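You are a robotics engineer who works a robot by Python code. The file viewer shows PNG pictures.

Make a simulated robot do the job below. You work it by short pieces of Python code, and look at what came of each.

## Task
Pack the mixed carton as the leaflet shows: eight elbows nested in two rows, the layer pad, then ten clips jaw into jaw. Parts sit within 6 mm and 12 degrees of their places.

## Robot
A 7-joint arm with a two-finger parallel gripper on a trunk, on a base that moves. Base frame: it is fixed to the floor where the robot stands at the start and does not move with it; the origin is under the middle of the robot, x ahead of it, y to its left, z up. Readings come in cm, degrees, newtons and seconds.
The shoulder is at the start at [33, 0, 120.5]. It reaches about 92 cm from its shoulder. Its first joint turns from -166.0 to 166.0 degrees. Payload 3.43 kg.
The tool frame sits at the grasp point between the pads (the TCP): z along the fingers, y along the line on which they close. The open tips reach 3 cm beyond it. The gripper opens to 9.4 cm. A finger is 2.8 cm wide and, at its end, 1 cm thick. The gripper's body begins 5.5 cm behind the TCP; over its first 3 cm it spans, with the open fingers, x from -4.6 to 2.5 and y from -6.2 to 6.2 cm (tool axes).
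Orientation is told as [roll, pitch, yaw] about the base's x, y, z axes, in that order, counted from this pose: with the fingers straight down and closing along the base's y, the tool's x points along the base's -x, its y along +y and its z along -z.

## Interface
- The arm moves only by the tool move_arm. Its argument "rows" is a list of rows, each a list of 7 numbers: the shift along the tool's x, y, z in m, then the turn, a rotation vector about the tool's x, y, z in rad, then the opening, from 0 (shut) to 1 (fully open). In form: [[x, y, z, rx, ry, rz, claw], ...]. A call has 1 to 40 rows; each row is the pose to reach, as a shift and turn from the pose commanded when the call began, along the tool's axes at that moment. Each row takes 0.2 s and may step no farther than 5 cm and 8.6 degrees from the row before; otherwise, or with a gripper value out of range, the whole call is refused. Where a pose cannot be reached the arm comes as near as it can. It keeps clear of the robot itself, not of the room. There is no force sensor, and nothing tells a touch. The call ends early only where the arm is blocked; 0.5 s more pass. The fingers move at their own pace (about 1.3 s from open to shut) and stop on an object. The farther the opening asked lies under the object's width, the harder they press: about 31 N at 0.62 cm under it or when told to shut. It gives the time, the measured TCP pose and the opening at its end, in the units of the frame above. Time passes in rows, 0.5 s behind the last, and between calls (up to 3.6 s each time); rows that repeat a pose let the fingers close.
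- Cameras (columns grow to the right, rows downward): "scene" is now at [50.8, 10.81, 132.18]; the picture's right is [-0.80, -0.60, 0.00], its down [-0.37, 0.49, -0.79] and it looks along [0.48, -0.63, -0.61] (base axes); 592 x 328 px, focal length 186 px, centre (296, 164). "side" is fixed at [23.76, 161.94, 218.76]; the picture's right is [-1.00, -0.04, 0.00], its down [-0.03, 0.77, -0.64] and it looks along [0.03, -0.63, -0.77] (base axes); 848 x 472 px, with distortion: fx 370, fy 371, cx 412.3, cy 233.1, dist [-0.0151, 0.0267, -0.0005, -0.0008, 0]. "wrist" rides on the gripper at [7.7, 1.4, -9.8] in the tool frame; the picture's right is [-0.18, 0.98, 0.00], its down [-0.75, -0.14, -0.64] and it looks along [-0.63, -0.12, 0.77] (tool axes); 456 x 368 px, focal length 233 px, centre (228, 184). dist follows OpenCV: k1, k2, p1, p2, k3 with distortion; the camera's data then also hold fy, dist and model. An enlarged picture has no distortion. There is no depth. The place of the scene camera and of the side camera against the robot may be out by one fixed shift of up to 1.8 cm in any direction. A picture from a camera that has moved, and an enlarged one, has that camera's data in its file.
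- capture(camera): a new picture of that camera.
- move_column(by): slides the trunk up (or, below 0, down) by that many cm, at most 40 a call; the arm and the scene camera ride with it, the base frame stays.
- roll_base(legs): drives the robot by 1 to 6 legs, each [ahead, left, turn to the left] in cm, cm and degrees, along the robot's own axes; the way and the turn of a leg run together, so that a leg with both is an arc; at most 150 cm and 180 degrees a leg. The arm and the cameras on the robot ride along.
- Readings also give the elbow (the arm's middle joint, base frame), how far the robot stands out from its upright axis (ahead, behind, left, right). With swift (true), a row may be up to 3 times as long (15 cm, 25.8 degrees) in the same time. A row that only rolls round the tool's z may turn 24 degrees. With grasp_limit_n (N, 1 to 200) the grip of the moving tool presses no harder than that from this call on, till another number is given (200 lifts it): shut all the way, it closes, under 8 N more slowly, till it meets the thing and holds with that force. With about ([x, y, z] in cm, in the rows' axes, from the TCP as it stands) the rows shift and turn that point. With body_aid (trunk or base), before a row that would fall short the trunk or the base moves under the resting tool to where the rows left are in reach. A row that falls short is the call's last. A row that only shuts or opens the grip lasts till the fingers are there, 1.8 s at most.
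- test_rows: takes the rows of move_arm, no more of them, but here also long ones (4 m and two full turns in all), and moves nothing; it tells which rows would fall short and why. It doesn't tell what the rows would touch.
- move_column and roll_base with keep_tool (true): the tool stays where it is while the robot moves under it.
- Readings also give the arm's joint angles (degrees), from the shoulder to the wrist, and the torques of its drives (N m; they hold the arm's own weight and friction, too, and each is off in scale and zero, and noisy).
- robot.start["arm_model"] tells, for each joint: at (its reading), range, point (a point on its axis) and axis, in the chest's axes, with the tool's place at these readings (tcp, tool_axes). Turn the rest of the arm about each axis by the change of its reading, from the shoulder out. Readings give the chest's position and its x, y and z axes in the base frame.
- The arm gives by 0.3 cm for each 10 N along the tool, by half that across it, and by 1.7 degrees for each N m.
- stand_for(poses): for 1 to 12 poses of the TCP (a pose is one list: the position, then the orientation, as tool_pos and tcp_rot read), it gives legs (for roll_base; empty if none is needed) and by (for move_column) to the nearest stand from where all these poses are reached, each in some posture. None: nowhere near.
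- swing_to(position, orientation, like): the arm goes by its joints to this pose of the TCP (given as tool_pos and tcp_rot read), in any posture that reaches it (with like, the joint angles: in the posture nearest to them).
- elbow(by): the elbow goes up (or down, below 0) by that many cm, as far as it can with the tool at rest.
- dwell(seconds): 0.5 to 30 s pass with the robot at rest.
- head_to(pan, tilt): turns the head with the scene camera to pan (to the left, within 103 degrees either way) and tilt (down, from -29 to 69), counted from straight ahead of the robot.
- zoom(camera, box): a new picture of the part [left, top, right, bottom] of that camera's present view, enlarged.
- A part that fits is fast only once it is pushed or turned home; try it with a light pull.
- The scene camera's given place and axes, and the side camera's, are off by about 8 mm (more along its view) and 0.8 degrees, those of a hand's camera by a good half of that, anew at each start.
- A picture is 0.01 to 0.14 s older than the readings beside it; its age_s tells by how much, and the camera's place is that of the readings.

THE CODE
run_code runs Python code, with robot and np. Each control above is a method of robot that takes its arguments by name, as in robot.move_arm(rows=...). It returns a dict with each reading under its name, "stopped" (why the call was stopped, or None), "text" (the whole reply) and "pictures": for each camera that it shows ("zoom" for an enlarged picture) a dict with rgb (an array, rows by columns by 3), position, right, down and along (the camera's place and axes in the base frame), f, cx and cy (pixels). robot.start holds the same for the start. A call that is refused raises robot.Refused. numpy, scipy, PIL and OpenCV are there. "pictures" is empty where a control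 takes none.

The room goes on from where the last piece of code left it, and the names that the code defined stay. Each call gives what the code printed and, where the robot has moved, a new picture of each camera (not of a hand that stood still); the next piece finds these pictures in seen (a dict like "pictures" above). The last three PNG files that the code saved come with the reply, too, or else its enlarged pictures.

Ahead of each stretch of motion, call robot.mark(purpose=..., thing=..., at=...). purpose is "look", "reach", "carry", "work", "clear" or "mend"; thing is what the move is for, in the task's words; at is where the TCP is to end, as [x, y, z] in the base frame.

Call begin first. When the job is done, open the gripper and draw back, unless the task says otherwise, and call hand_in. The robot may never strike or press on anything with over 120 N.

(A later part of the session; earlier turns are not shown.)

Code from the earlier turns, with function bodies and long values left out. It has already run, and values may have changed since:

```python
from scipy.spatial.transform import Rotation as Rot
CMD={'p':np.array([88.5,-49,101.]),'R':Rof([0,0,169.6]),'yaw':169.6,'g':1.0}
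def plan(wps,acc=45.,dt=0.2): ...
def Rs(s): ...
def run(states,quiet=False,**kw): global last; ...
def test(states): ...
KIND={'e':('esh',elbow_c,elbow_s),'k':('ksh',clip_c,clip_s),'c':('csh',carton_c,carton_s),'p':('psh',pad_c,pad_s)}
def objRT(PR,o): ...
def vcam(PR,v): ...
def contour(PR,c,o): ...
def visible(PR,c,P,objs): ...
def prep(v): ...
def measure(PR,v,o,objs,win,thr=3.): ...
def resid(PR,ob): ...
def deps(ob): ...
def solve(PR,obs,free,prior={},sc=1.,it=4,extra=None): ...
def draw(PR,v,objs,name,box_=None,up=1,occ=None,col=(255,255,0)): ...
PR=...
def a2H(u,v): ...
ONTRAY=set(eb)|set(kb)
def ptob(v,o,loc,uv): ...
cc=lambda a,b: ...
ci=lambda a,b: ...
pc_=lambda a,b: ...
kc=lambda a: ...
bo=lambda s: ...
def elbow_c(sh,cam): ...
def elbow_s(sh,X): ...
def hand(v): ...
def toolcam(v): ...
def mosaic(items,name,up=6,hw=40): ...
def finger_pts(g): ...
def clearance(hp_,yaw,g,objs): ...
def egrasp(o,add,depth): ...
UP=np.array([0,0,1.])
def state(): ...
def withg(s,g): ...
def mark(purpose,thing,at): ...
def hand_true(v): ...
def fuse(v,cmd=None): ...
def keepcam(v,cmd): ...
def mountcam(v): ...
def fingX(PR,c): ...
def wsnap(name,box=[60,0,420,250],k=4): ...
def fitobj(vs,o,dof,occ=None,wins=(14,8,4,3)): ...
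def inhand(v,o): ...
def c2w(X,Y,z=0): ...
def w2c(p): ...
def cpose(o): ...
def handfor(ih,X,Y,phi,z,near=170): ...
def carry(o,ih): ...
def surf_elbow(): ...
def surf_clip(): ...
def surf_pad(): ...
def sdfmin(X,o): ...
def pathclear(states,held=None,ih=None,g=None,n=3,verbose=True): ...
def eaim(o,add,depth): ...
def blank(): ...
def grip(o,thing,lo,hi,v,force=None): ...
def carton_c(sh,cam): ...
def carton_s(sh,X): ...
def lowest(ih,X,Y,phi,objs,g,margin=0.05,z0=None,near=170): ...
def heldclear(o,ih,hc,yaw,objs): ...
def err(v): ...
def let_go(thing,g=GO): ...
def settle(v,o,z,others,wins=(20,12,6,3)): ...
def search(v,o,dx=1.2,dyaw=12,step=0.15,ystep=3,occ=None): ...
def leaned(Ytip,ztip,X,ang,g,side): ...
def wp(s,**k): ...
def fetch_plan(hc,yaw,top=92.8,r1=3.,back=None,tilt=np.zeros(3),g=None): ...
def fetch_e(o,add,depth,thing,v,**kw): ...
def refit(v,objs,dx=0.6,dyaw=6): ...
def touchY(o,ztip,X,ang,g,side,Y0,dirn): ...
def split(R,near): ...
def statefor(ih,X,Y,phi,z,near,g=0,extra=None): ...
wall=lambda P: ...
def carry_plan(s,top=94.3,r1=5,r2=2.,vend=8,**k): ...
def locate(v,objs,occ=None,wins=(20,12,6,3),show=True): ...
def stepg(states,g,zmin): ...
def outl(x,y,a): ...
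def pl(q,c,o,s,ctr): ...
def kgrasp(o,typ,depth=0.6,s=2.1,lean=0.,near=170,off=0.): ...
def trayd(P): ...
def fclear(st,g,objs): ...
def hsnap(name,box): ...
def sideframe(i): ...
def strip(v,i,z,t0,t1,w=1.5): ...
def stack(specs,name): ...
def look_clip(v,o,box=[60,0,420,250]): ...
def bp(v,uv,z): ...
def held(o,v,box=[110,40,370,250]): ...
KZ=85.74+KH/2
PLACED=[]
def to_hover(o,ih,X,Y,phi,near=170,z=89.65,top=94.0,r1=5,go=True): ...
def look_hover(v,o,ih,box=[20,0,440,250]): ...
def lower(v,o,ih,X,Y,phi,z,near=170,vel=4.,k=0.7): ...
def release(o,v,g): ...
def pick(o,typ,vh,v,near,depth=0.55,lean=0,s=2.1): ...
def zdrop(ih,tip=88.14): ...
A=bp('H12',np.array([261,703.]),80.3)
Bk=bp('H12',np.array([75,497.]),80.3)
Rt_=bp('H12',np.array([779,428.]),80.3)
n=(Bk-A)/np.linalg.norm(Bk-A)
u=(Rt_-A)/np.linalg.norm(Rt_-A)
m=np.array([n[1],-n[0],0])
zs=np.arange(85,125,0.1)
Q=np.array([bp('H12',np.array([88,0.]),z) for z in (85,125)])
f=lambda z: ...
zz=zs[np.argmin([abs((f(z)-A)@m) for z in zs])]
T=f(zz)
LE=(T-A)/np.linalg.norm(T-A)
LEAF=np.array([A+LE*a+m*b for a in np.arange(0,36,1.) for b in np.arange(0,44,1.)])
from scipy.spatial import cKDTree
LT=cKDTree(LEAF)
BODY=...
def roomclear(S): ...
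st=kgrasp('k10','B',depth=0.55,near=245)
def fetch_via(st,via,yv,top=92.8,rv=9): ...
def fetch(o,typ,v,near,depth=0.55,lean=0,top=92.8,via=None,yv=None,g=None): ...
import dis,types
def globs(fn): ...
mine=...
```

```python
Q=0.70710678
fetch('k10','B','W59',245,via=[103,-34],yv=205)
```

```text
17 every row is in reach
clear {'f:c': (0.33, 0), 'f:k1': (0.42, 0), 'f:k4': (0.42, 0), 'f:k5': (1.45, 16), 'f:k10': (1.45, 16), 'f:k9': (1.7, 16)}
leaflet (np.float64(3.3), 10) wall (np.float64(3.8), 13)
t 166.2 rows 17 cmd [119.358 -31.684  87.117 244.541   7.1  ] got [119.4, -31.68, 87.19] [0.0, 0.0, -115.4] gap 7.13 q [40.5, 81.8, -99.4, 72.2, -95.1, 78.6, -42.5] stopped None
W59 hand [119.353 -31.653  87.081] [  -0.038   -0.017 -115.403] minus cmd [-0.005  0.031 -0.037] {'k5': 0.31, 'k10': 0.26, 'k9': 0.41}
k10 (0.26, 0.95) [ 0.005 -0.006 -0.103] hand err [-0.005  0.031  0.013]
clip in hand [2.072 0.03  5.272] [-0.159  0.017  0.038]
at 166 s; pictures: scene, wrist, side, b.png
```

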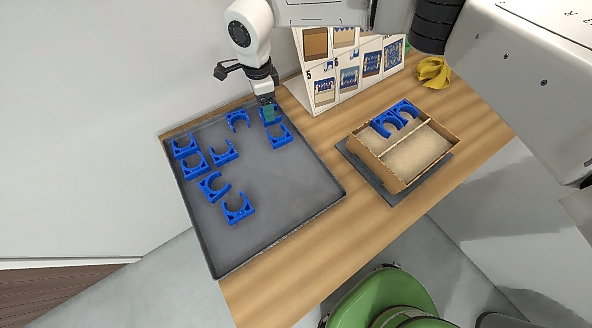

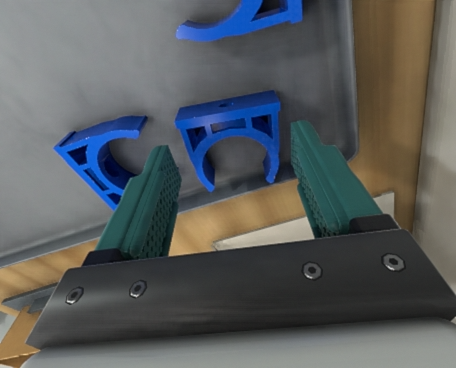

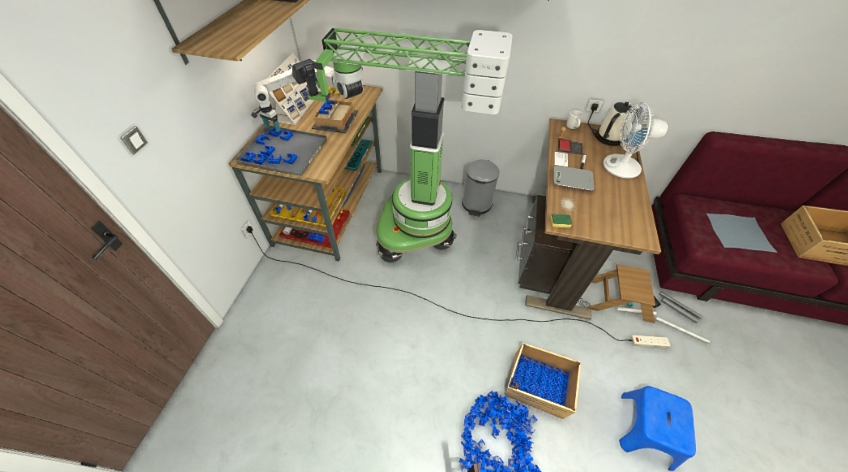

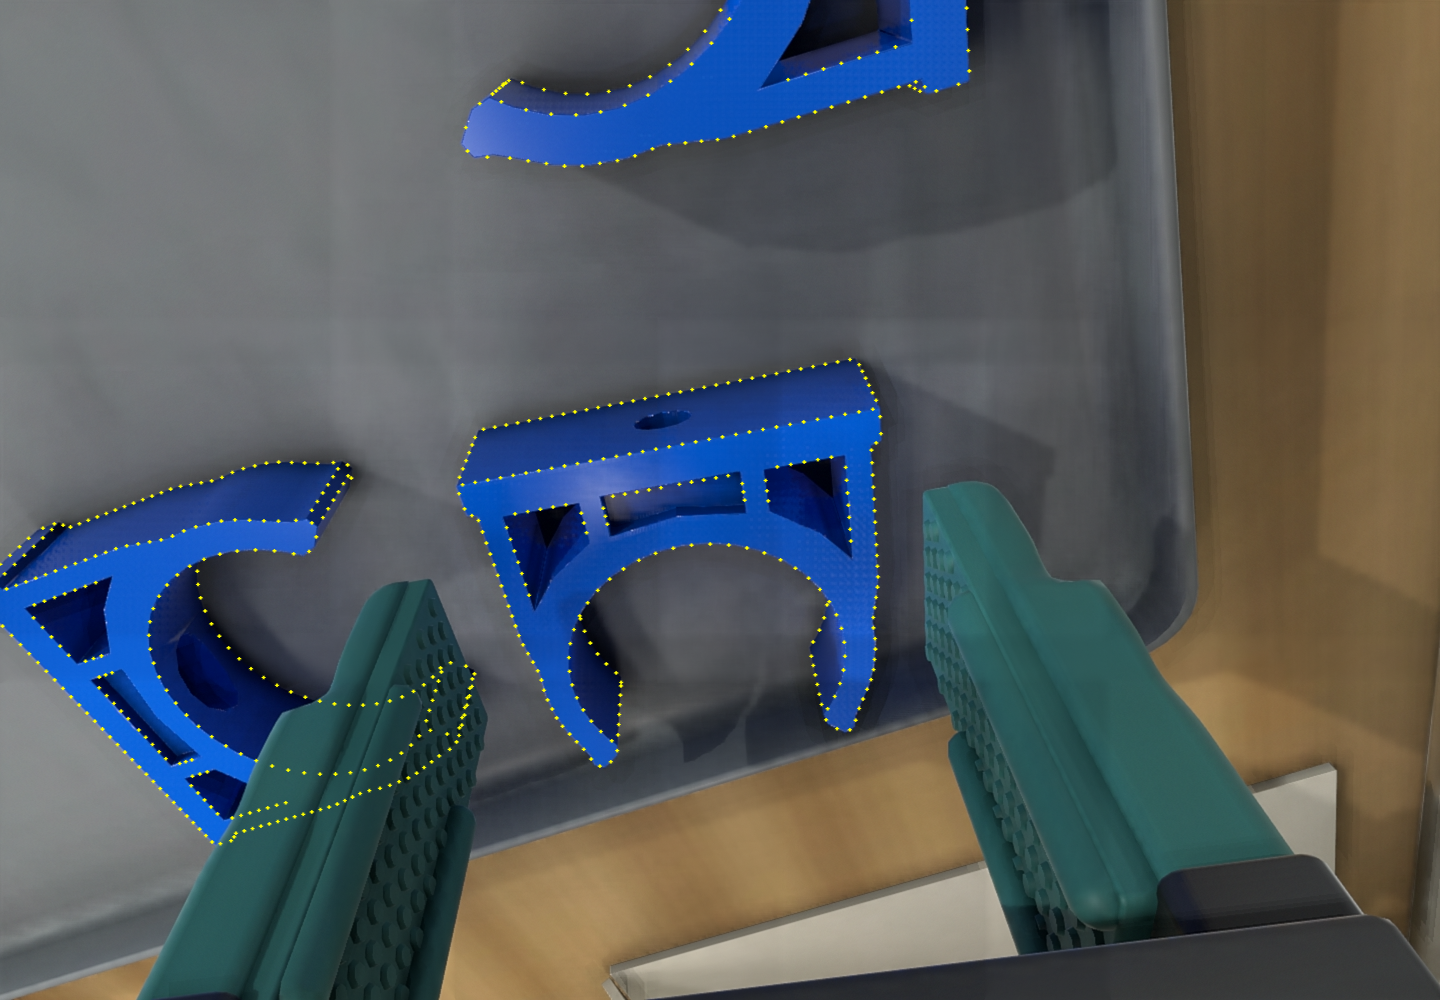

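```python
def pick(o,typ,vh,v,near,depth=0.55,lean=0,s=2.1):
    st=kgrasp(o,typ,depth=depth,near=near,lean=lean,s=s);e=err(vh);st[:2]-=0.4*e[:2];st[2]-=0.4*e[2]
    run(plan([wp(st,v=6)]))
    mark('reach','clip',CMD['p']);r=run([withg(state(),0)])
    assert 6.1<r['finger_gap']<6.66 and abs(r['tool_pos'][2]-CMD['p'][2])<0.35,'odd grip'
    return held(o,v)
def to_hover(o,ih,X,Y,phi,near=170,z=89.65,top=94.0,r1=5,go=True,via=None,yv=None):
    s=statefor(ih,X,Y,phi,z,near)
    if via is None: S=carry_plan(s,top=top,r1=r1,r2=1.2,vend=6)
    else: S=plan([dict(p=np.r_[CMD['p'][:2],top],v=16,r=r1),dict(p=np.r_[via,top],yaw=yv,v=24,r=8),dict(p=np.r_[s[:2],top],yaw=s[3],tilt=s[5:8],v=24,r=1.2),dict(p=s[:3],v=6)])
    c=pathclear(S,held=o,ih=ih,g=6.55);test(S);a,b=roomclear(S)
    if go:
        assert min(v[0] for k,v in c.items())>0.2 and a>2.8 and b>1.5
        mark('carry','clip',statefor(ih,X,Y,phi,KZ,near)[:3]);run(S)
    return S
IH=pick('k10','B','W59','W60',245)
assert abs(IH[1][2]-3.26)<0.15
to_hover('k10',IH,8.87,6.85,180,via=[104,-35],yv=205)
IH=look_hover('W61','k10',IH)
```

```text
t 167.1 rows 3 cmd [119.362 -31.701  85.112 244.438   7.1  ] got [119.38, -31.65, 85.03] [0.0, 0.0, -115.4] gap 7.13 q [40.1, 80.2, -100.4, 70.9, -96.0, 77.0, -43.0] stopped None
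t 168.1 rows 1 cmd [119.362 -31.701  85.112 244.438   0.   ] got [119.38, -31.69, 85.11] [0.1, 0.0, -115.4] gap 6.53 q [40.1, 80.3, -100.4, 70.8, -96.0, 77.1, -43.0] stopped None
W60 hand [119.371 -31.695  85.122] [   0.031    0.005 -115.464] minus cmd [0.01  0.006 0.01 ] {'k5': 0.31, 'k9': 0.59}
(0.28, 0.95)
in hand [2.087 0.001 3.338] [-0.086 -0.002  0.021]
clear {'h:c': (0.49, 15), 'h:k1': (0.58, 15), 'f:k5': (1.48, 0), 'f:k9': (1.7, 0), 'h:k4': (1.71, 12), 'h:k5': (1.77, 0)}
16 every row is in reach
leaflet (np.float64(3.1), 4) wall (np.float64(3.8), 0)
t 171.7 rows 16 cmd [ 91.844 -43.393  93.038 169.761   0.   ] got [91.95, -43.49, 93.12] [-0.1, -0.1, 170.0] gap 6.53 q [88.9, 88.0, -99.6, 119.0, -96.2, 82.6, 29.9] stopped None
W61 hand [ 91.814 -43.424  93.07 ] [ -0.126  -0.124 169.952] minus cmd [-0.03  -0.031  0.032] {'c': 0.58, 'p': 0.39, 'k1': 0.29, 'k4': 0.37}
(0.33, 0.94) [   8.846    6.828 -179.792   89.732   -0.171    0.088] hand err [-0.03  -0.031  0.082]
in hand [2.094 0.    3.333] [-0.069  0.212 -0.045]
at 172 s; pictures: scene, wrist, side, a.png
```

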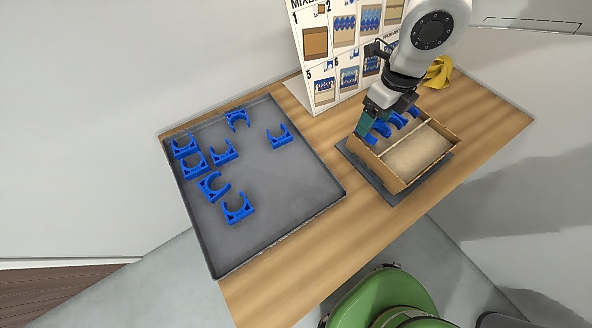

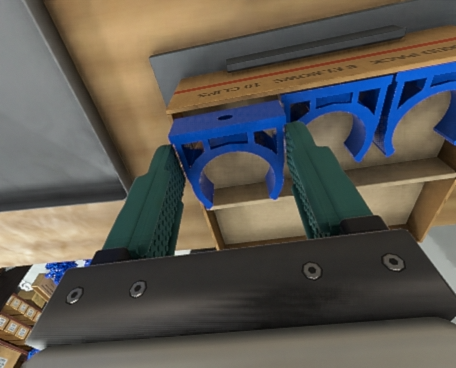

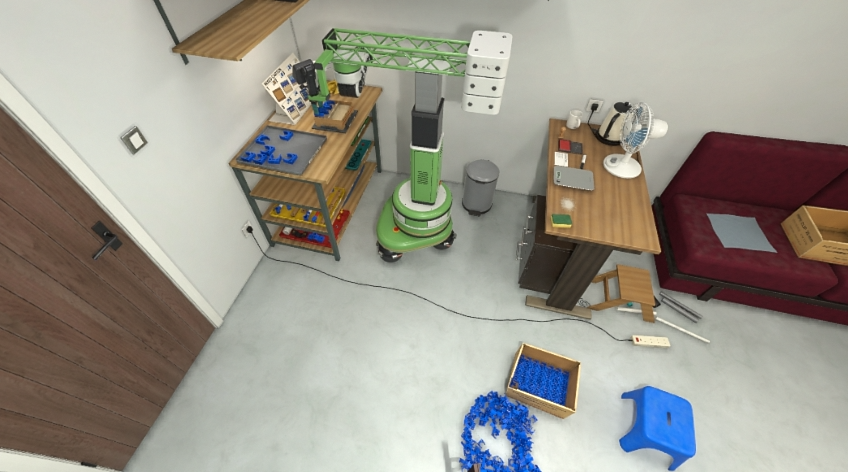

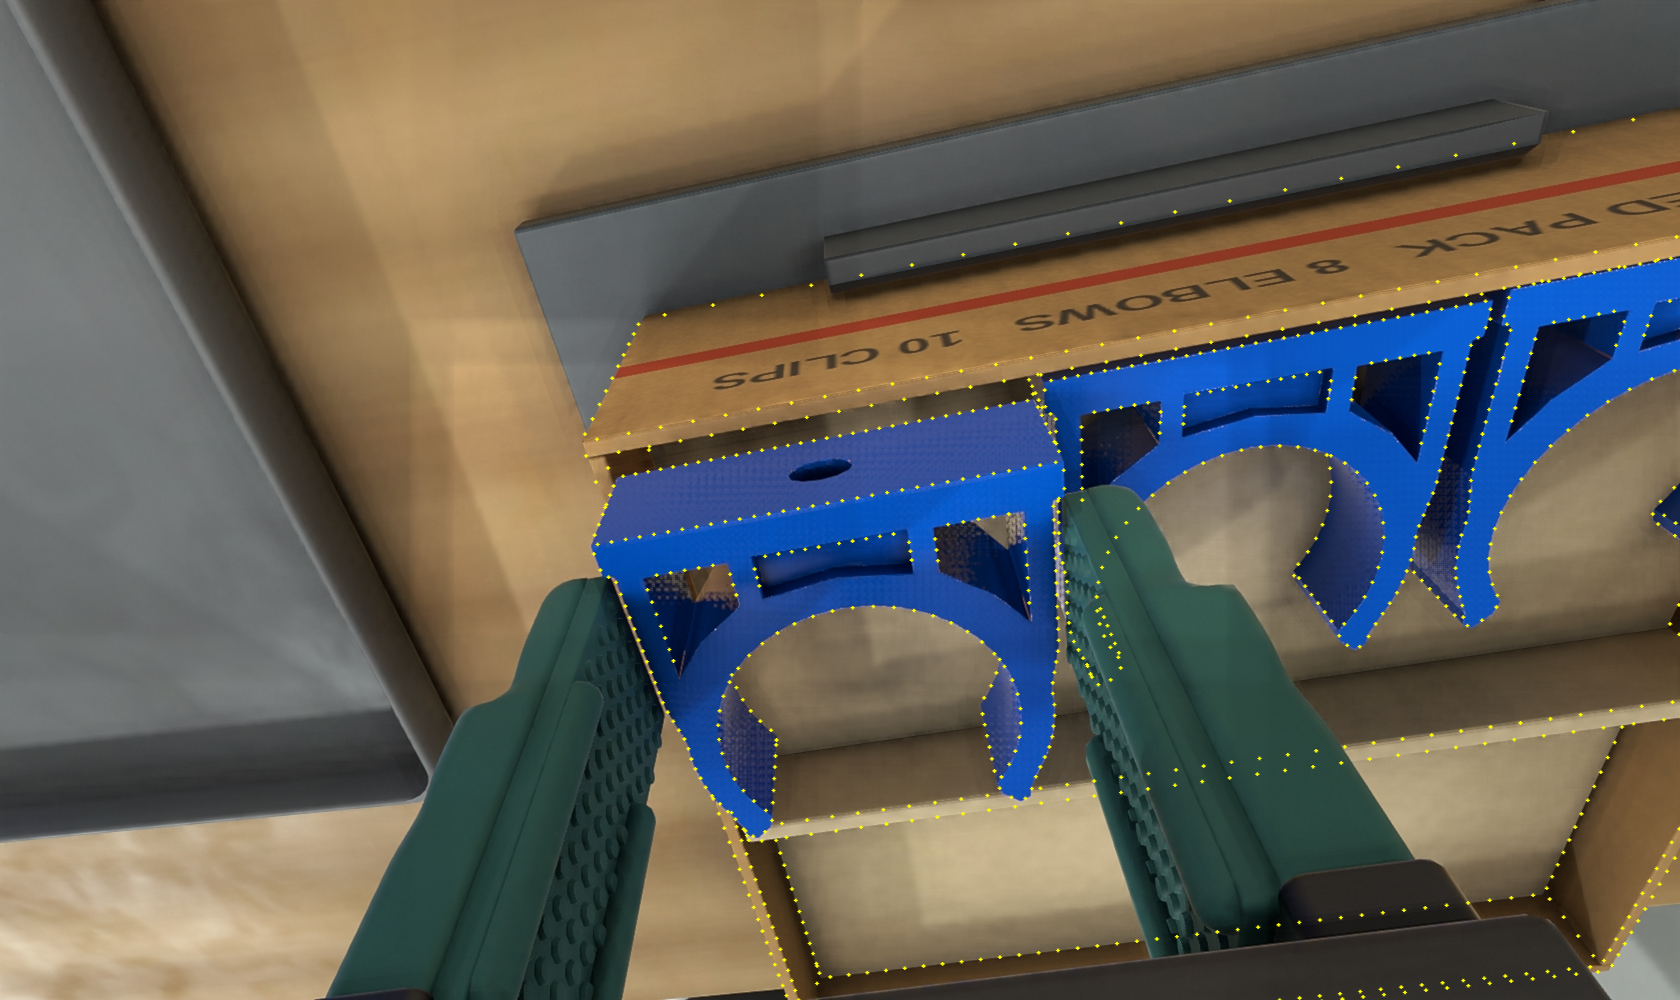

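```python
lower('W61','k10',IH,8.87,6.83,180,zdrop(IH),k=0.3)
ih2=look_hover('W62','k10',IH)
def seated(o,ih,ih2,z):
    return abs(cpose(o)[3]-z)<0.15 and np.abs(ih2[1]-ih[1]).max()<0.08 and np.abs(cpose(o)[4:]).max()<1.5
assert seated('k10',IH,ih2,zdrop(IH))
release('k10','W63',7.1)
```

```text
clear {'f:c': (0.06, 3), 'h:c': (0.13, 1), 'f:k1': (0.15, 3), 'h:k1': (0.28, 1), 'h:p': (0.63, 3), 'h:e5': (0.89, 3)}
t 173.0 rows 4 cmd [ 91.856 -43.401  90.865 169.744   0.   ] got [91.84, -43.48, 90.88] [-0.1, -0.2, 170.0] gap 6.53 q [88.8, 85.4, -101.8, 118.0, -99.4, 81.9, 29.6] stopped None
torques [0.9, 17.38, 9.9, 1.08, 0.75, -0.22, 0.14]
W62 hand [ 91.841 -43.418  90.826] [ -0.138  -0.153 169.961] minus cmd [-0.015 -0.017 -0.039] {'c': 0.62, 'p': 0.56, 'k1': 0.31, 'k4': 0.34}
(0.31, 0.94) [   8.864    6.843 -179.778   87.488   -0.191   -0.141] hand err [-0.015 -0.017  0.011]
in hand [ 2.088 -0.003  3.333] [-0.064  0.012 -0.053]
t 173.7 rows 1 cmd [ 91.856 -43.401  90.865 169.744   7.1  ] got [91.85, -43.51, 90.92] [-0.2, -0.2, 169.4] gap 7.13 q [88.8, 85.4, -101.7, 118.0, -99.4, 82.0, 30.1] stopped None
W63 hand [ 91.855 -43.427  90.881] [ -0.151  -0.159 169.509] minus cmd [-0.001 -0.027  0.016] {'c': 0.53, 'p': 0.44, 'k1': 0.38, 'k4': 0.22}
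(0.37, 0.94) [  8.881   6.825 179.803  86.85    0.      0.   ]
6dof (0.2, 0.94) [  8.884   6.823 179.786  86.868  -0.022  -0.061]
at 174 s; pictures: scene, wrist, side, a.png
```

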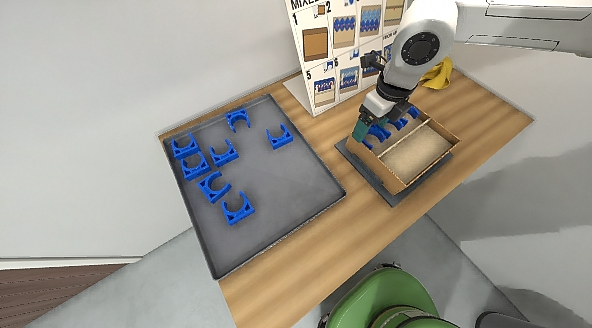

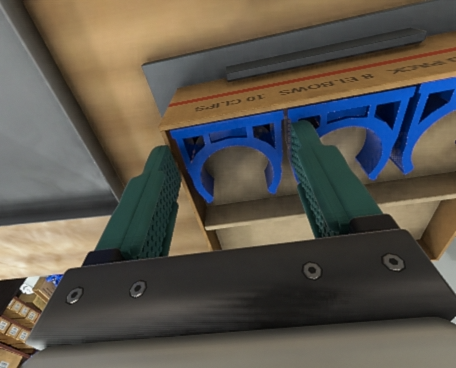

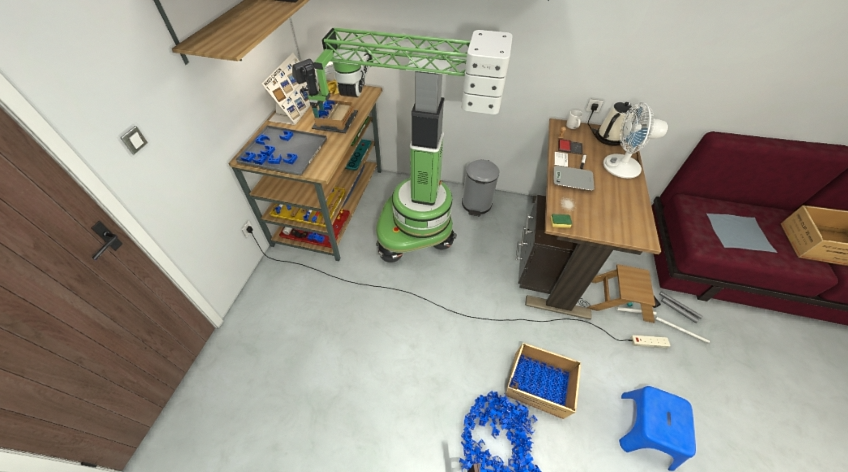

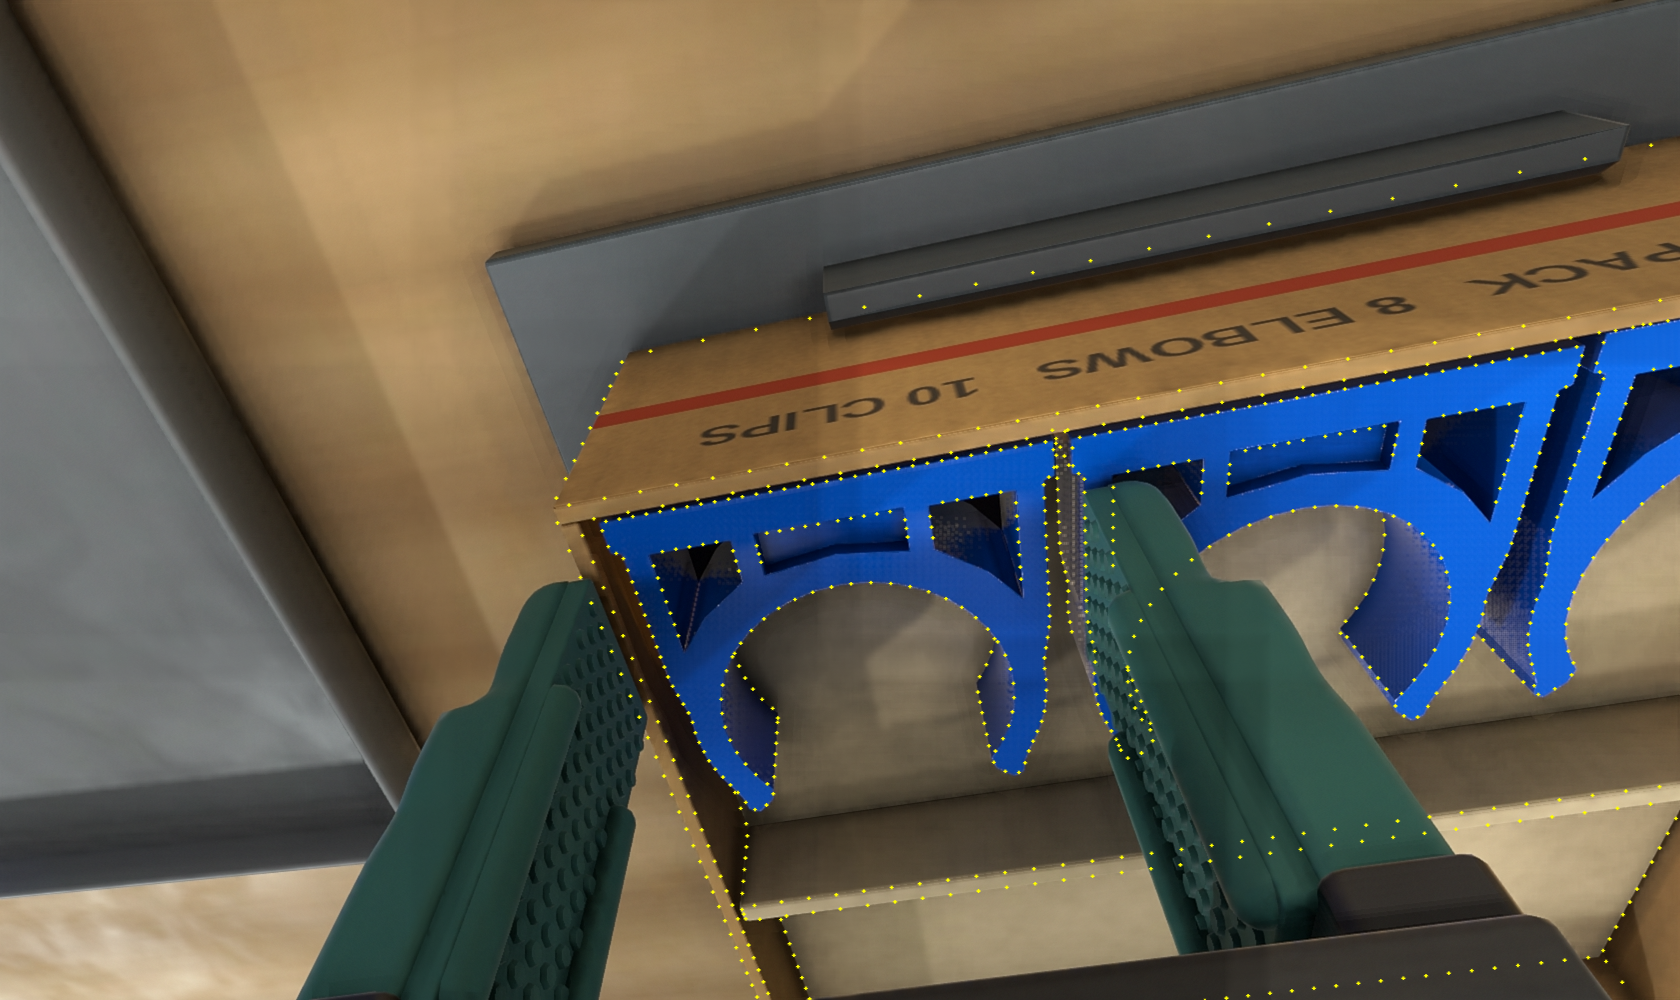

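```python
from scipy.optimize import minimize
SURF=surf_clip();RING=SURF[np.abs(SURF[:,2]-SURF[:,2].max())<1e-6].copy();RING[:,2]=0
def gaps(X,Y,phi,others,extra=()):
    P=RING@Rot.from_euler('z',PR['c'][2]+phi,degrees=True).as_matrix().T+c2w(X,Y,KZ)
    g={k:sdfmin(P,k) for k in others}
    Rp,tp=objRT(PR,'p');q=(P-tp)@Rp;g['rib']=np.abs(q[:,0]).min()-PR['psh'][3] if (q[:,0].min()>0 or q[:,0].max()<0) else -1
    return g
def best_spot(X,Y,phi,others):
    best=(-9,)
    for x in X+np.arange(-.2,.21,.02):
        for y in Y+np.arange(-.2,.21,.02):
            g=gaps(x,y,phi,others);best=max(best,(min(g.values())-0.05*abs(y-Y),x,y))
    print(np.round(best,3),{k:round(v,2) for k,v in gaps(best[1],best[2],phi,others).items()});return best[1:]
for Y in (3.43,-3.43): best_spot(0.4,Y,0,PLACED)
def fetch_direct(o,typ,v,near,depth=0.55,lean=0,top=92.8,via=None,yv=None,s=2.1,off=0):
    st=kgrasp(o,typ,depth=depth,near=near,lean=lean,s=s,off=off);p0=CMD['p'];hc=st[:3]
    w=[dict(p=np.r_[p0[:2],top],v=16,r=1.5)]
    if via is not None: w.append(dict(p=np.r_[via,top],yaw=yv,tilt=st[5:8]*0.5,v=24,r=9))
    w+=[dict(p=np.r_[hc[:2],top],yaw=st[3],tilt=st[5:8],v=24,r=4.),dict(p=hc+1.5*UP,v=9,thru=True),dict(p=hc,v=5)]
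    S=plan(w);test(S);c=pathclear(S);assert min(x[0] for x in c.values())>0.02
    a,b=roomclear(S);assert a>2.8 and b>1.5
    mark('reach','clip',hc);r=run(S);print(r['joint torques']);look_clip(v,o);draw(PR,v,[k for k in ONTRAY],'b.png')
    ih=inhand(v,o);return abs(r['tool_pos'][2]-hc[2])<0.25 and abs(ih[1][1])<0.25 and abs(err(v)[2])<0.17
def close_on(o,v):
    mark('reach','clip',CMD['p']);r=run([withg(state(),0)])
    assert 6.1<r['finger_gap']<6.66 and abs(r['tool_pos'][2]-CMD['p'][2])<0.35,'odd grip'
    return held(o,v)
ok=fetch_direct('k5','J','W64',165,depth=0.7);print(ok)
if ok: IH=close_on('k5','W65');draw(PR,'W65',['k5'],'b.png')
```

```text
[0.218 0.44  3.37 ] {'k1': 0.23, 'k4': 1.86, 'k10': 0.22, 'rib': np.float64(0.23)}
[ 0.233  0.46  -3.33 ] {'k1': 0.24, 'k4': 0.25, 'k10': 1.85, 'rib': np.float64(0.24)}
12 every row is in reach
clear {'f:k5': (0.31, 10), 'f:c': (0.34, 0), 'f:k10': (0.43, 0), 'f:k1': (0.44, 0), 'f:k4': (1.71, 1), 'f:p': (2.66, 0)}
leaflet (np.float64(6.9), 11) wall (np.float64(13.2), 7)
t 176.5 rows 12 cmd [110.369 -28.638  84.967 163.28    7.1  ] got [110.43, -28.76, 84.85] [-0.1, -0.1, 163.4] gap 7.13 q [49.9, 77.6, -100.6, 93.7, -103.2, 80.4, 52.0] stopped None
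[1.41, 19.16, 9.93, 1.74, 0.63, -0.34, 0.15]
W64 hand [110.393 -28.642  84.949] [ -0.09  -0.07 163.33] minus cmd [ 0.025 -0.004 -0.018] {'k5': 0.37}
k5 (0.37, 0.95) [ 0.002  0.002 -0.055] hand err [ 0.025 -0.004  0.032]
clip in hand [-2.12   0.004  3.144] [179.895  -0.07   -0.09 ]
True
t 177.7 rows 1 cmd [110.369 -28.638  84.967 163.28    0.   ] got [110.36, -28.56, 85.0] [-0.1, -0.1, 163.4] gap 6.52 q [49.9, 77.6, -100.6, 93.8, -103.2, 80.4, 52.0] stopped None
(0.37, 0.92)
in hand [-2.052  0.001  3.211] [-179.969   -0.269   -0.162]
at 178 s; pictures: scene, wrist, side, b.png
```

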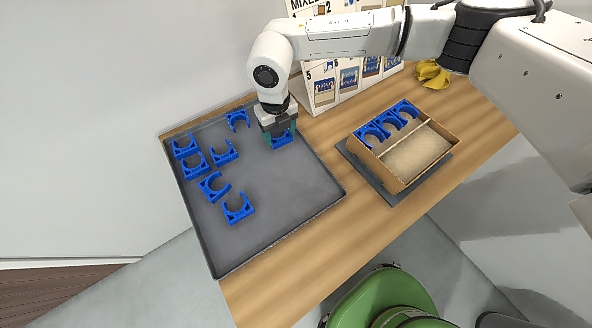

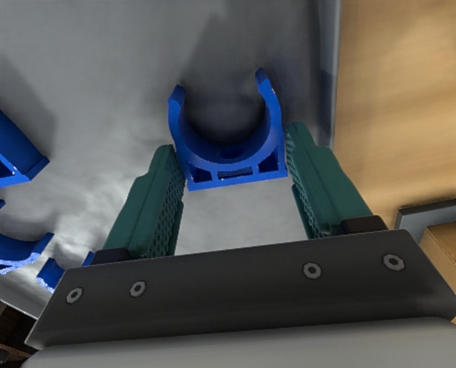

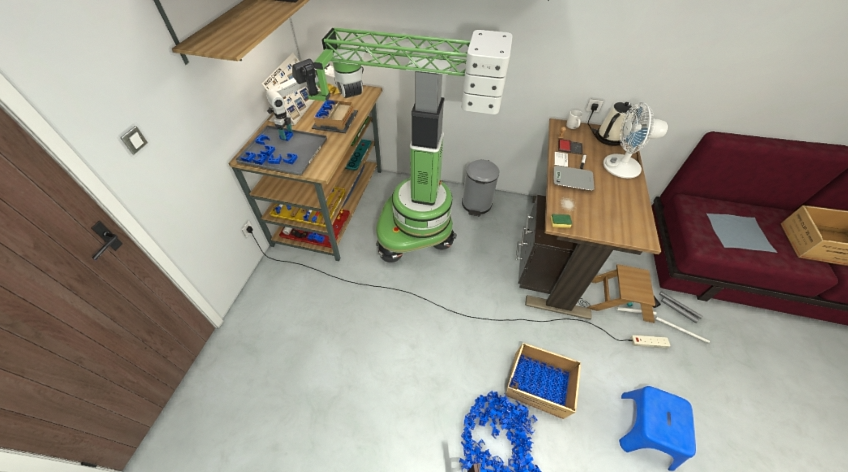

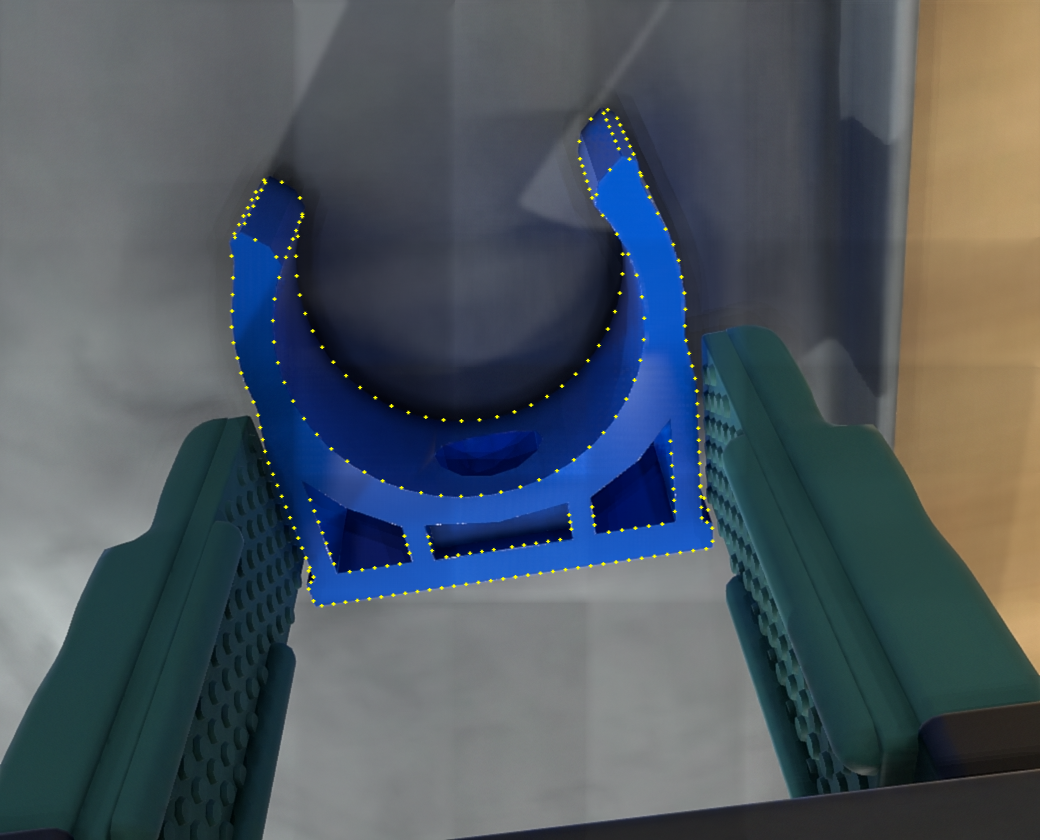

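```python
print(gaps(0.42,-3.42,0,PLACED))
to_hover('k5',IH,0.42,-3.42,0)
IH=look_hover('W66','k5',IH)
```

```text
{'k1': 0.23600847442411893, 'k4': 0.33421549934136807, 'k10': 1.85, 'rib': np.float64(0.20349354621454468)}
clear {'h:p': (0.42, 13), 'h:k1': (0.58, 13), 'h:k4': (0.58, 13), 'h:c': (1.58, 7), 'h:k10': (1.67, 7), 'f:p': (2.02, 13)}
14 every row is in reach
leaflet (np.float64(7.3), 0) wall (np.float64(13.2), 0)
t 180.8 rows 14 cmd [ 85.776 -52.732  92.901 169.644   0.   ] got [85.8, -52.86, 92.96] [-0.2, -0.2, 169.6] gap 6.52 q [102.9, 88.3, -99.5, 112.9, -95.1, 82.2, 10.2] stopped None
W66 hand [ 85.749 -52.791  92.85 ] [ -0.229  -0.259 169.48 ] minus cmd [-0.026 -0.059 -0.051] {'c': 0.77, 'p': 0.44, 'k1': 0.59, 'k4': 0.42, 'k10': 0.38}
(0.34, 0.93) [ 0.408 -3.471 -0.159 89.653  0.125  0.096] hand err [-0.026 -0.059 -0.001]
in hand [-2.05  -0.001  3.207] [-179.964   -0.162   -0.104]
at 181 s; pictures: scene, wrist, side, a.png
```

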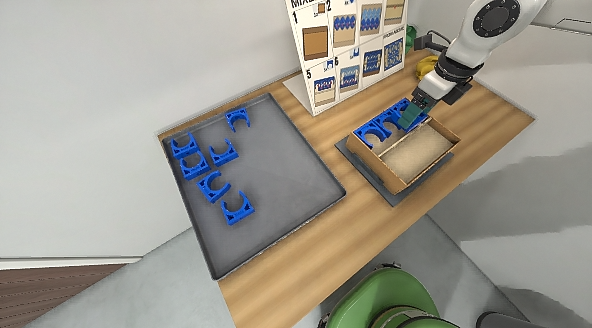

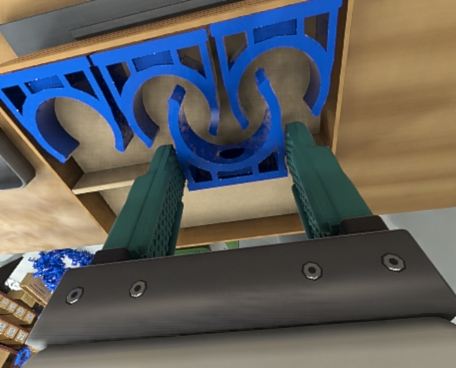

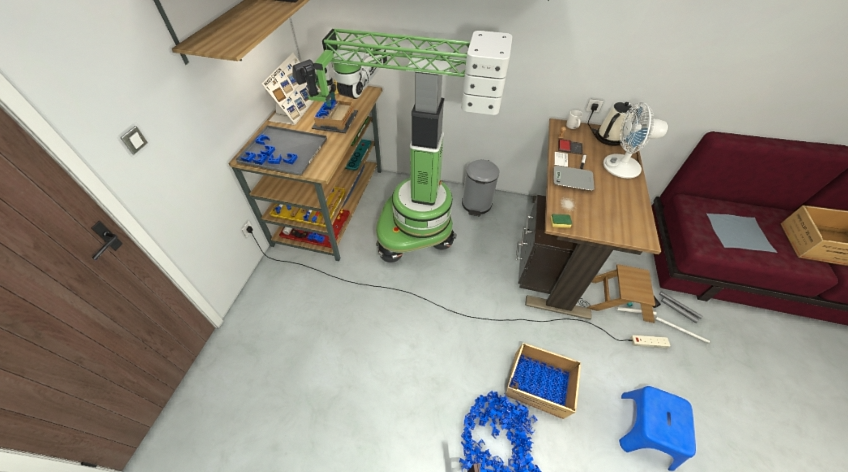

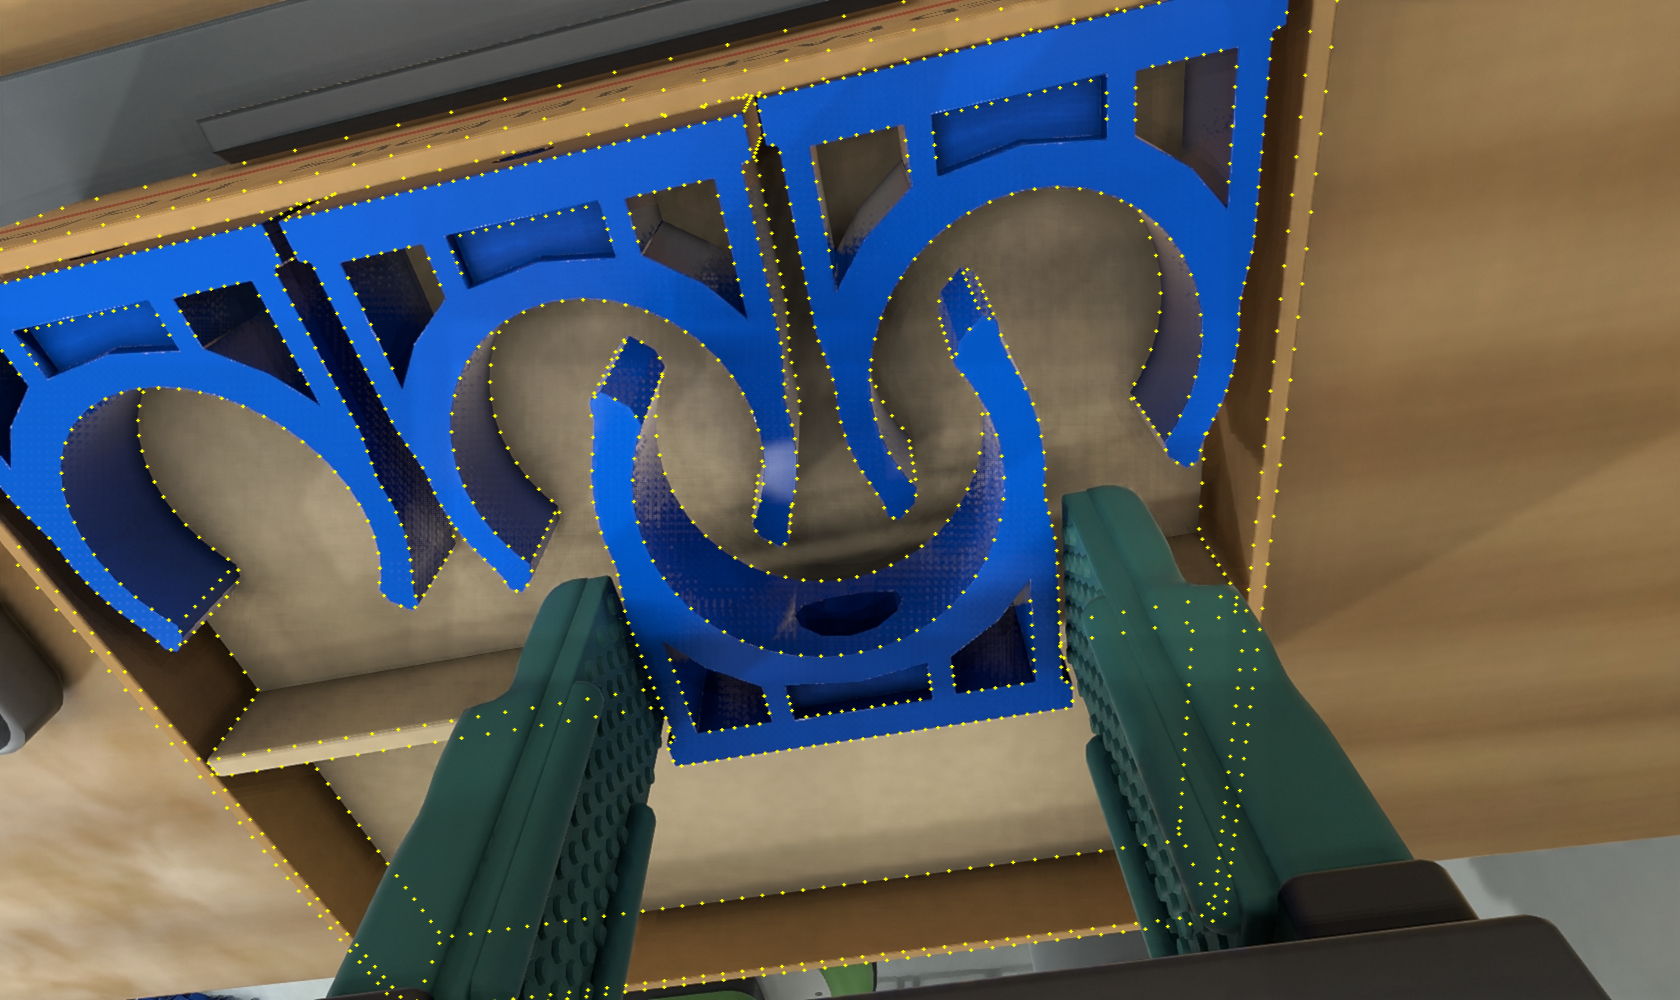

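```python
lower('W66','k5',IH,0.42,-3.42,0,88.45,k=0.3,vel=3)
ih2=look_hover('W67','k5',IH)
assert seated('k5',IH,ih2,88.45)
lower('W67','k5',IH,0.42,-3.42,0,KZ+0.03,k=0.3)
ih2=look_hover('W68','k5',IH)
assert seated('k5',IH,ih2,KZ+0.03)
print(pathclear([withg(state(),7.5)]))
release('k5','W69',7.1)
```

```text
clear {'h:p': (0.2, 0), 'h:k1': (0.24, 1), 'h:k4': (0.32, 2), 'f:p': (0.85, 2), 'f:k1': (1.07, 2), 'f:k4': (1.12, 2)}
t 181.8 rows 3 cmd [ 85.775 -52.712  91.701 169.639   0.   ] got [85.83, -52.75, 91.65] [-0.3, -0.2, 169.5] gap 6.52 q [102.7, 87.3, -100.7, 112.5, -96.3, 81.4, 10.3] stopped None
torques [0.83, 17.57, 9.98, 0.83, 0.75, -0.31, 0.14]
W67 hand [ 85.776 -52.736  91.647] [ -0.277  -0.255 169.452] minus cmd [ 0.001 -0.025 -0.055] {'c': 1.06, 'p': 0.41, 'k1': 0.57, 'k4': 0.36, 'k10': 0.4}
(0.34, 0.94) [ 0.427 -3.41  -0.182 88.452  0.144  0.077] hand err [ 0.001 -0.025 -0.005]
in hand [-2.047  0.001  3.204] [-179.958   -0.178   -0.134]
clear {'h:p': (0.03, 2), 'h:k1': (0.24, 0), 'h:k4': (0.33, 1), 'h:e6': (0.33, 2), 'h:e4': (0.51, 2), 'f:p': (0.85, 2)}
t 182.7 rows 3 cmd [ 85.767 -52.722  90.132 169.639   0.   ] got [85.78, -52.71, 90.11] [-0.3, -0.2, 169.5] gap 6.52 q [102.5, 86.2, -102.2, 111.8, -97.9, 80.3, 10.2] stopped None
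torques [0.67, 17.7, 9.75, 0.95, 0.61, -0.33, 0.17]
W68 hand [ 85.764 -52.77   90.088] [ -0.283  -0.236 169.45 ] minus cmd [-0.004 -0.048 -0.044] {'c': 1.08, 'p': 0.32, 'k1': 0.57, 'k4': 0.39, 'k10': 0.47}
(0.21, 0.96) [ 0.421 -3.445 -0.175 86.914  0.151  0.341] hand err [-0.004 -0.048  0.006]
in hand [-2.048  0.001  3.183] [-179.95     0.105   -0.132]
clear {'f:k5': (-0.63, 0), 'f:k4': (-0.15, 0), 'f:k1': (-0.14, 0), 'f:p': (0.85, 0), 'f:e4': (1.9, 0), 'f:e3': (1.93, 0)}
{'f:k5': (-0.63, 0), 'f:k4': (-0.15, 0), 'f:k1': (-0.14, 0), 'f:p': (0.85, 0), 'f:e4': (1.9, 0), 'f:e3': (1.93, 0)}
t 183.5 rows 1 cmd [ 85.767 -52.722  90.132 169.639   7.1  ] got [85.79, -52.71, 90.08] [-0.2, -0.2, 169.5] gap 7.11 q [102.5, 86.1, -102.2, 111.8, -98.0, 80.3, 10.2] stopped None
W69 hand [ 85.782 -52.774  90.067] [ -0.263  -0.233 169.458] minus cmd [ 0.014 -0.052 -0.065] {'c': 1.0, 'p': 0.39, 'k1': 0.58, 'k4': 0.46, 'k10': 0.45}
(0.28, 0.95) [ 0.418 -3.455 -0.163 86.85   0.     0.   ]
6dof (0.25, 0.97) [ 0.43  -3.457 -0.145 86.871 -0.003  0.119]
at 184 s; pictures: scene, wrist, side, a.png
```

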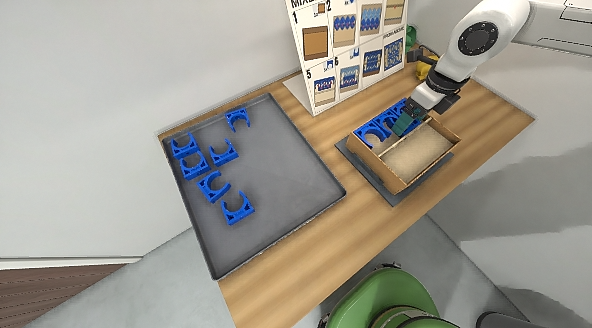

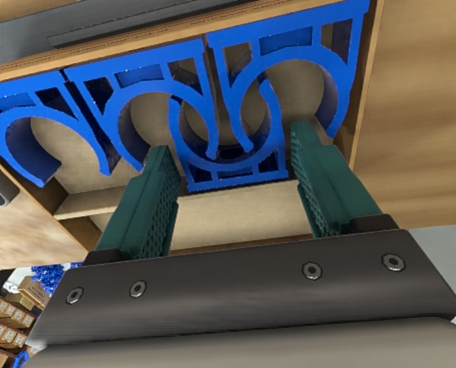

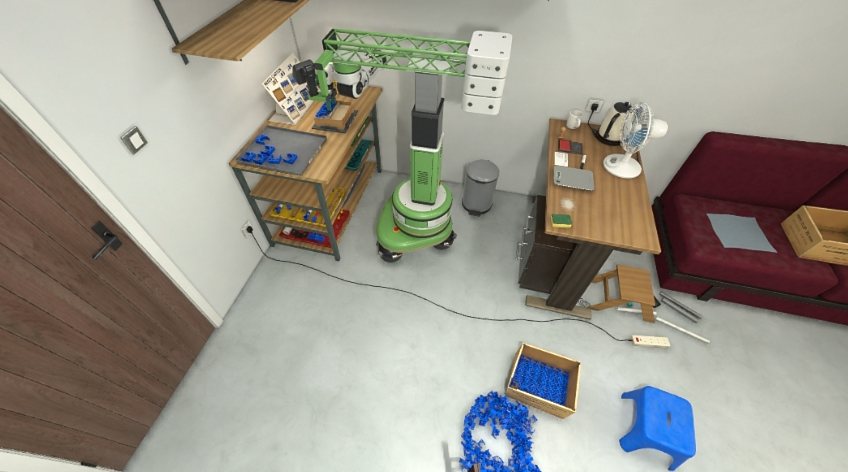

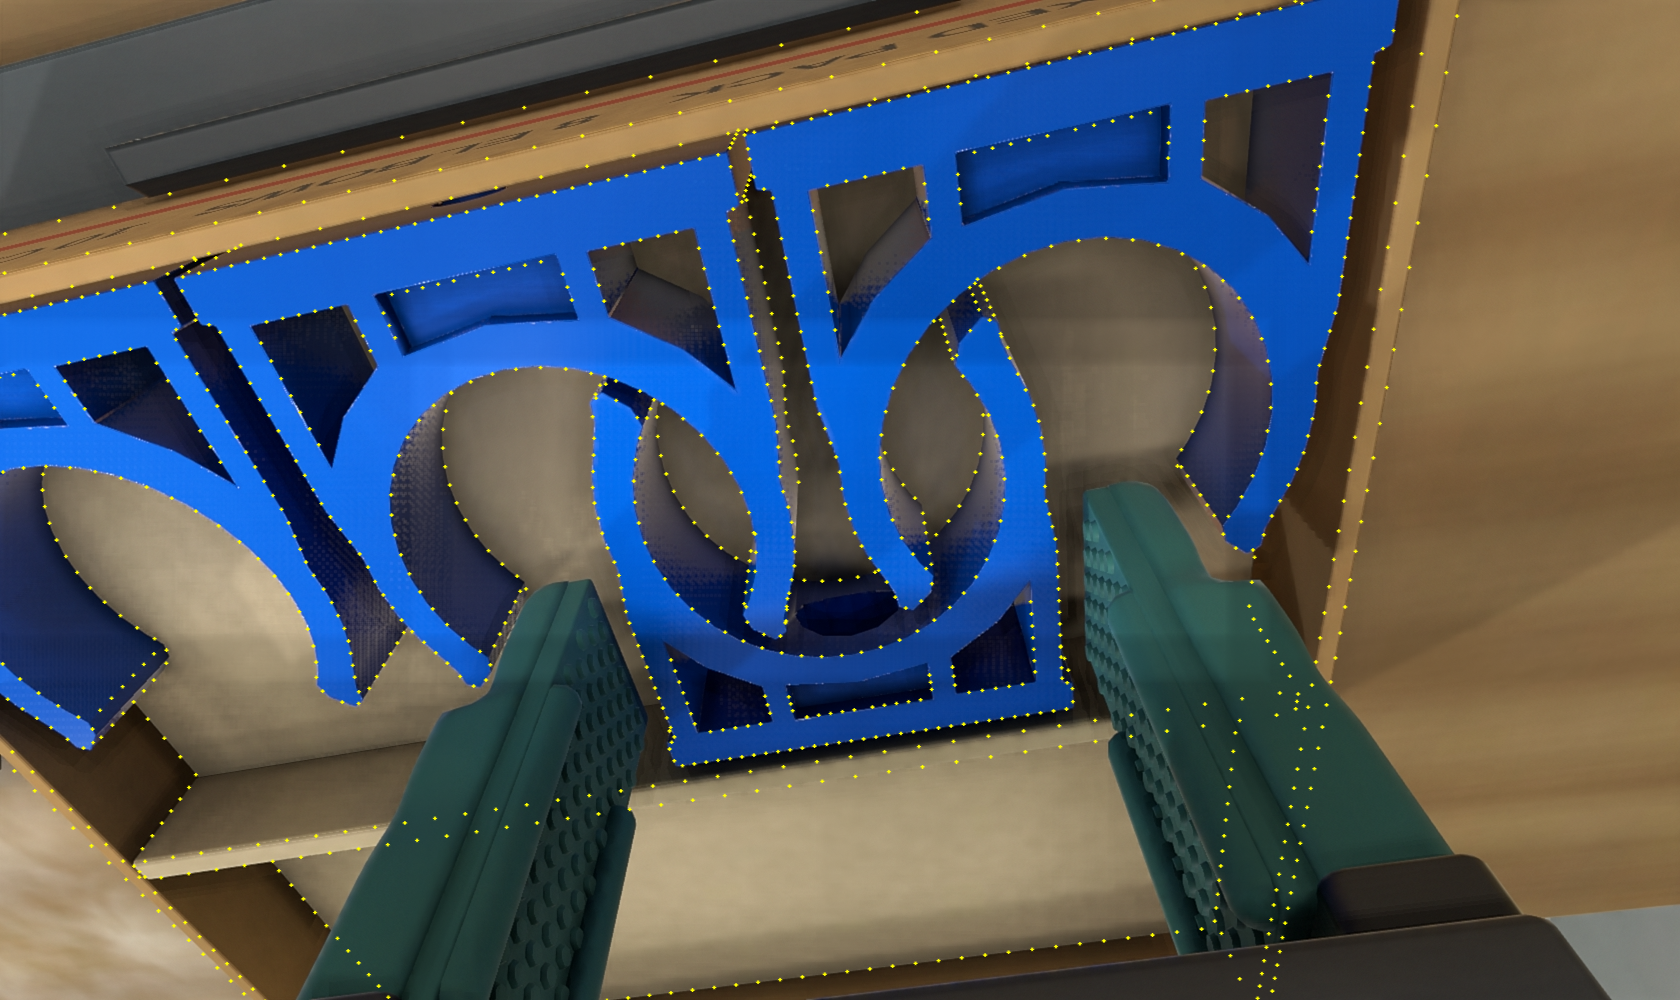

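```python
ok=fetch_direct('k2','J','W70',165,depth=0.55);assert ok
IH=close_on('k2','W71');assert abs(IH[1][2]-3.3)<0.17
print(gaps(0.42,3.40,0,PLACED))
to_hover('k2',IH,0.42,3.40,0)
IH=look_hover('W72','k2',IH)
c_=cpose('k2');print(gaps(c_[0],c_[1],c_[2],PLACED))
```

```text
18 every row is in reach
clear {'f:k5': (0.26, 0), 'f:k2': (0.31, 16), 'f:k1': (0.8, 0), 'f:k4': (0.83, 0), 'f:p': (0.85, 0), 'f:k3': (1.71, 15)}
leaflet (np.float64(16.8), 6) wall (np.float64(25.7), 13)
t 187.6 rows 18 cmd [102.302  -6.703  85.117 165.854   7.1  ] got [102.35, -6.71, 85.09] [-0.1, 0.0, 165.7] gap 7.11 q [27.3, 72.2, -99.0, 107.7, -109.7, 87.1, 85.8] stopped None
[0.21, 16.69, 9.62, 2.49, 0.67, -0.34, 0.09]
W70 hand [102.317  -6.726  85.147] [ -0.053  -0.041 165.704] minus cmd [ 0.014 -0.022  0.03 ] {'k3': 0.46, 'k2': 0.37}
k2 (0.35, 0.94) [ 0.002  0.    -0.028] hand err [ 0.014 -0.022  0.08 ]
clip in hand [-2.115 -0.01   3.341] [-179.879   -0.04    -0.053]
t 188.5 rows 1 cmd [102.302  -6.703  85.117 165.854   0.   ] got [102.34, -6.8, 85.19] [-0.1, 0.0, 165.7] gap 6.53 q [27.2, 72.2, -99.0, 107.7, -109.7, 87.1, 85.9] stopped None
W71 hand [102.295  -6.731  85.155] [ -0.101  -0.012 165.722] minus cmd [-0.007 -0.028  0.037] {'k3': 0.27}
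(0.31, 0.94)
in hand [-2.134  0.006  3.377] [-179.865   -0.192   -0.166]
{'k1': 0.23259406699226015, 'k4': 1.86, 'k10': 0.25079872407968906, 'k5': 0.27, 'rib': np.float64(0.21357025094708987)}
clear {'h:p': (0.43, 14), 'h:k10': (0.58, 14), 'h:k1': (0.58, 14), 'h:k5': (0.58, 14), 'h:c': (1.42, 9), 'f:k3': (1.71, 0)}
15 every row is in reach
leaflet (np.float64(18.0), 8) wall (np.float64(25.7), 0)
t 191.8 rows 15 cmd [ 87.075 -46.037  93.07  169.54    0.   ] got [87.07, -46.06, 92.95] [-0.3, -0.3, 169.2] gap 6.53 q [98.8, 86.2, -98.5, 121.8, -97.4, 85.0, 23.6] stopped None
W72 hand [ 87.036 -46.012  93.035] [ -0.278  -0.31  169.287] minus cmd [-0.04   0.025 -0.036] {'c': 0.65, 'p': 0.36, 'k1': 0.5, 'k4': 0.48, 'k10': 0.34, 'k5': 0.36}
(0.34, 0.95) [ 0.376  3.434 -0.229 89.675  0.156  0.193] hand err [-0.04   0.025  0.014]
in hand [-2.128  0.005  3.372] [-179.84    -0.117   -0.123]
{'k1': 0.27313000567495327, 'k4': 1.86, 'k10': 0.295296461204668, 'k5': 0.3, 'rib': np.float64(0.15668456654491975)}
at 192 s; pictures: scene, wrist, side, b.png, a.png
```

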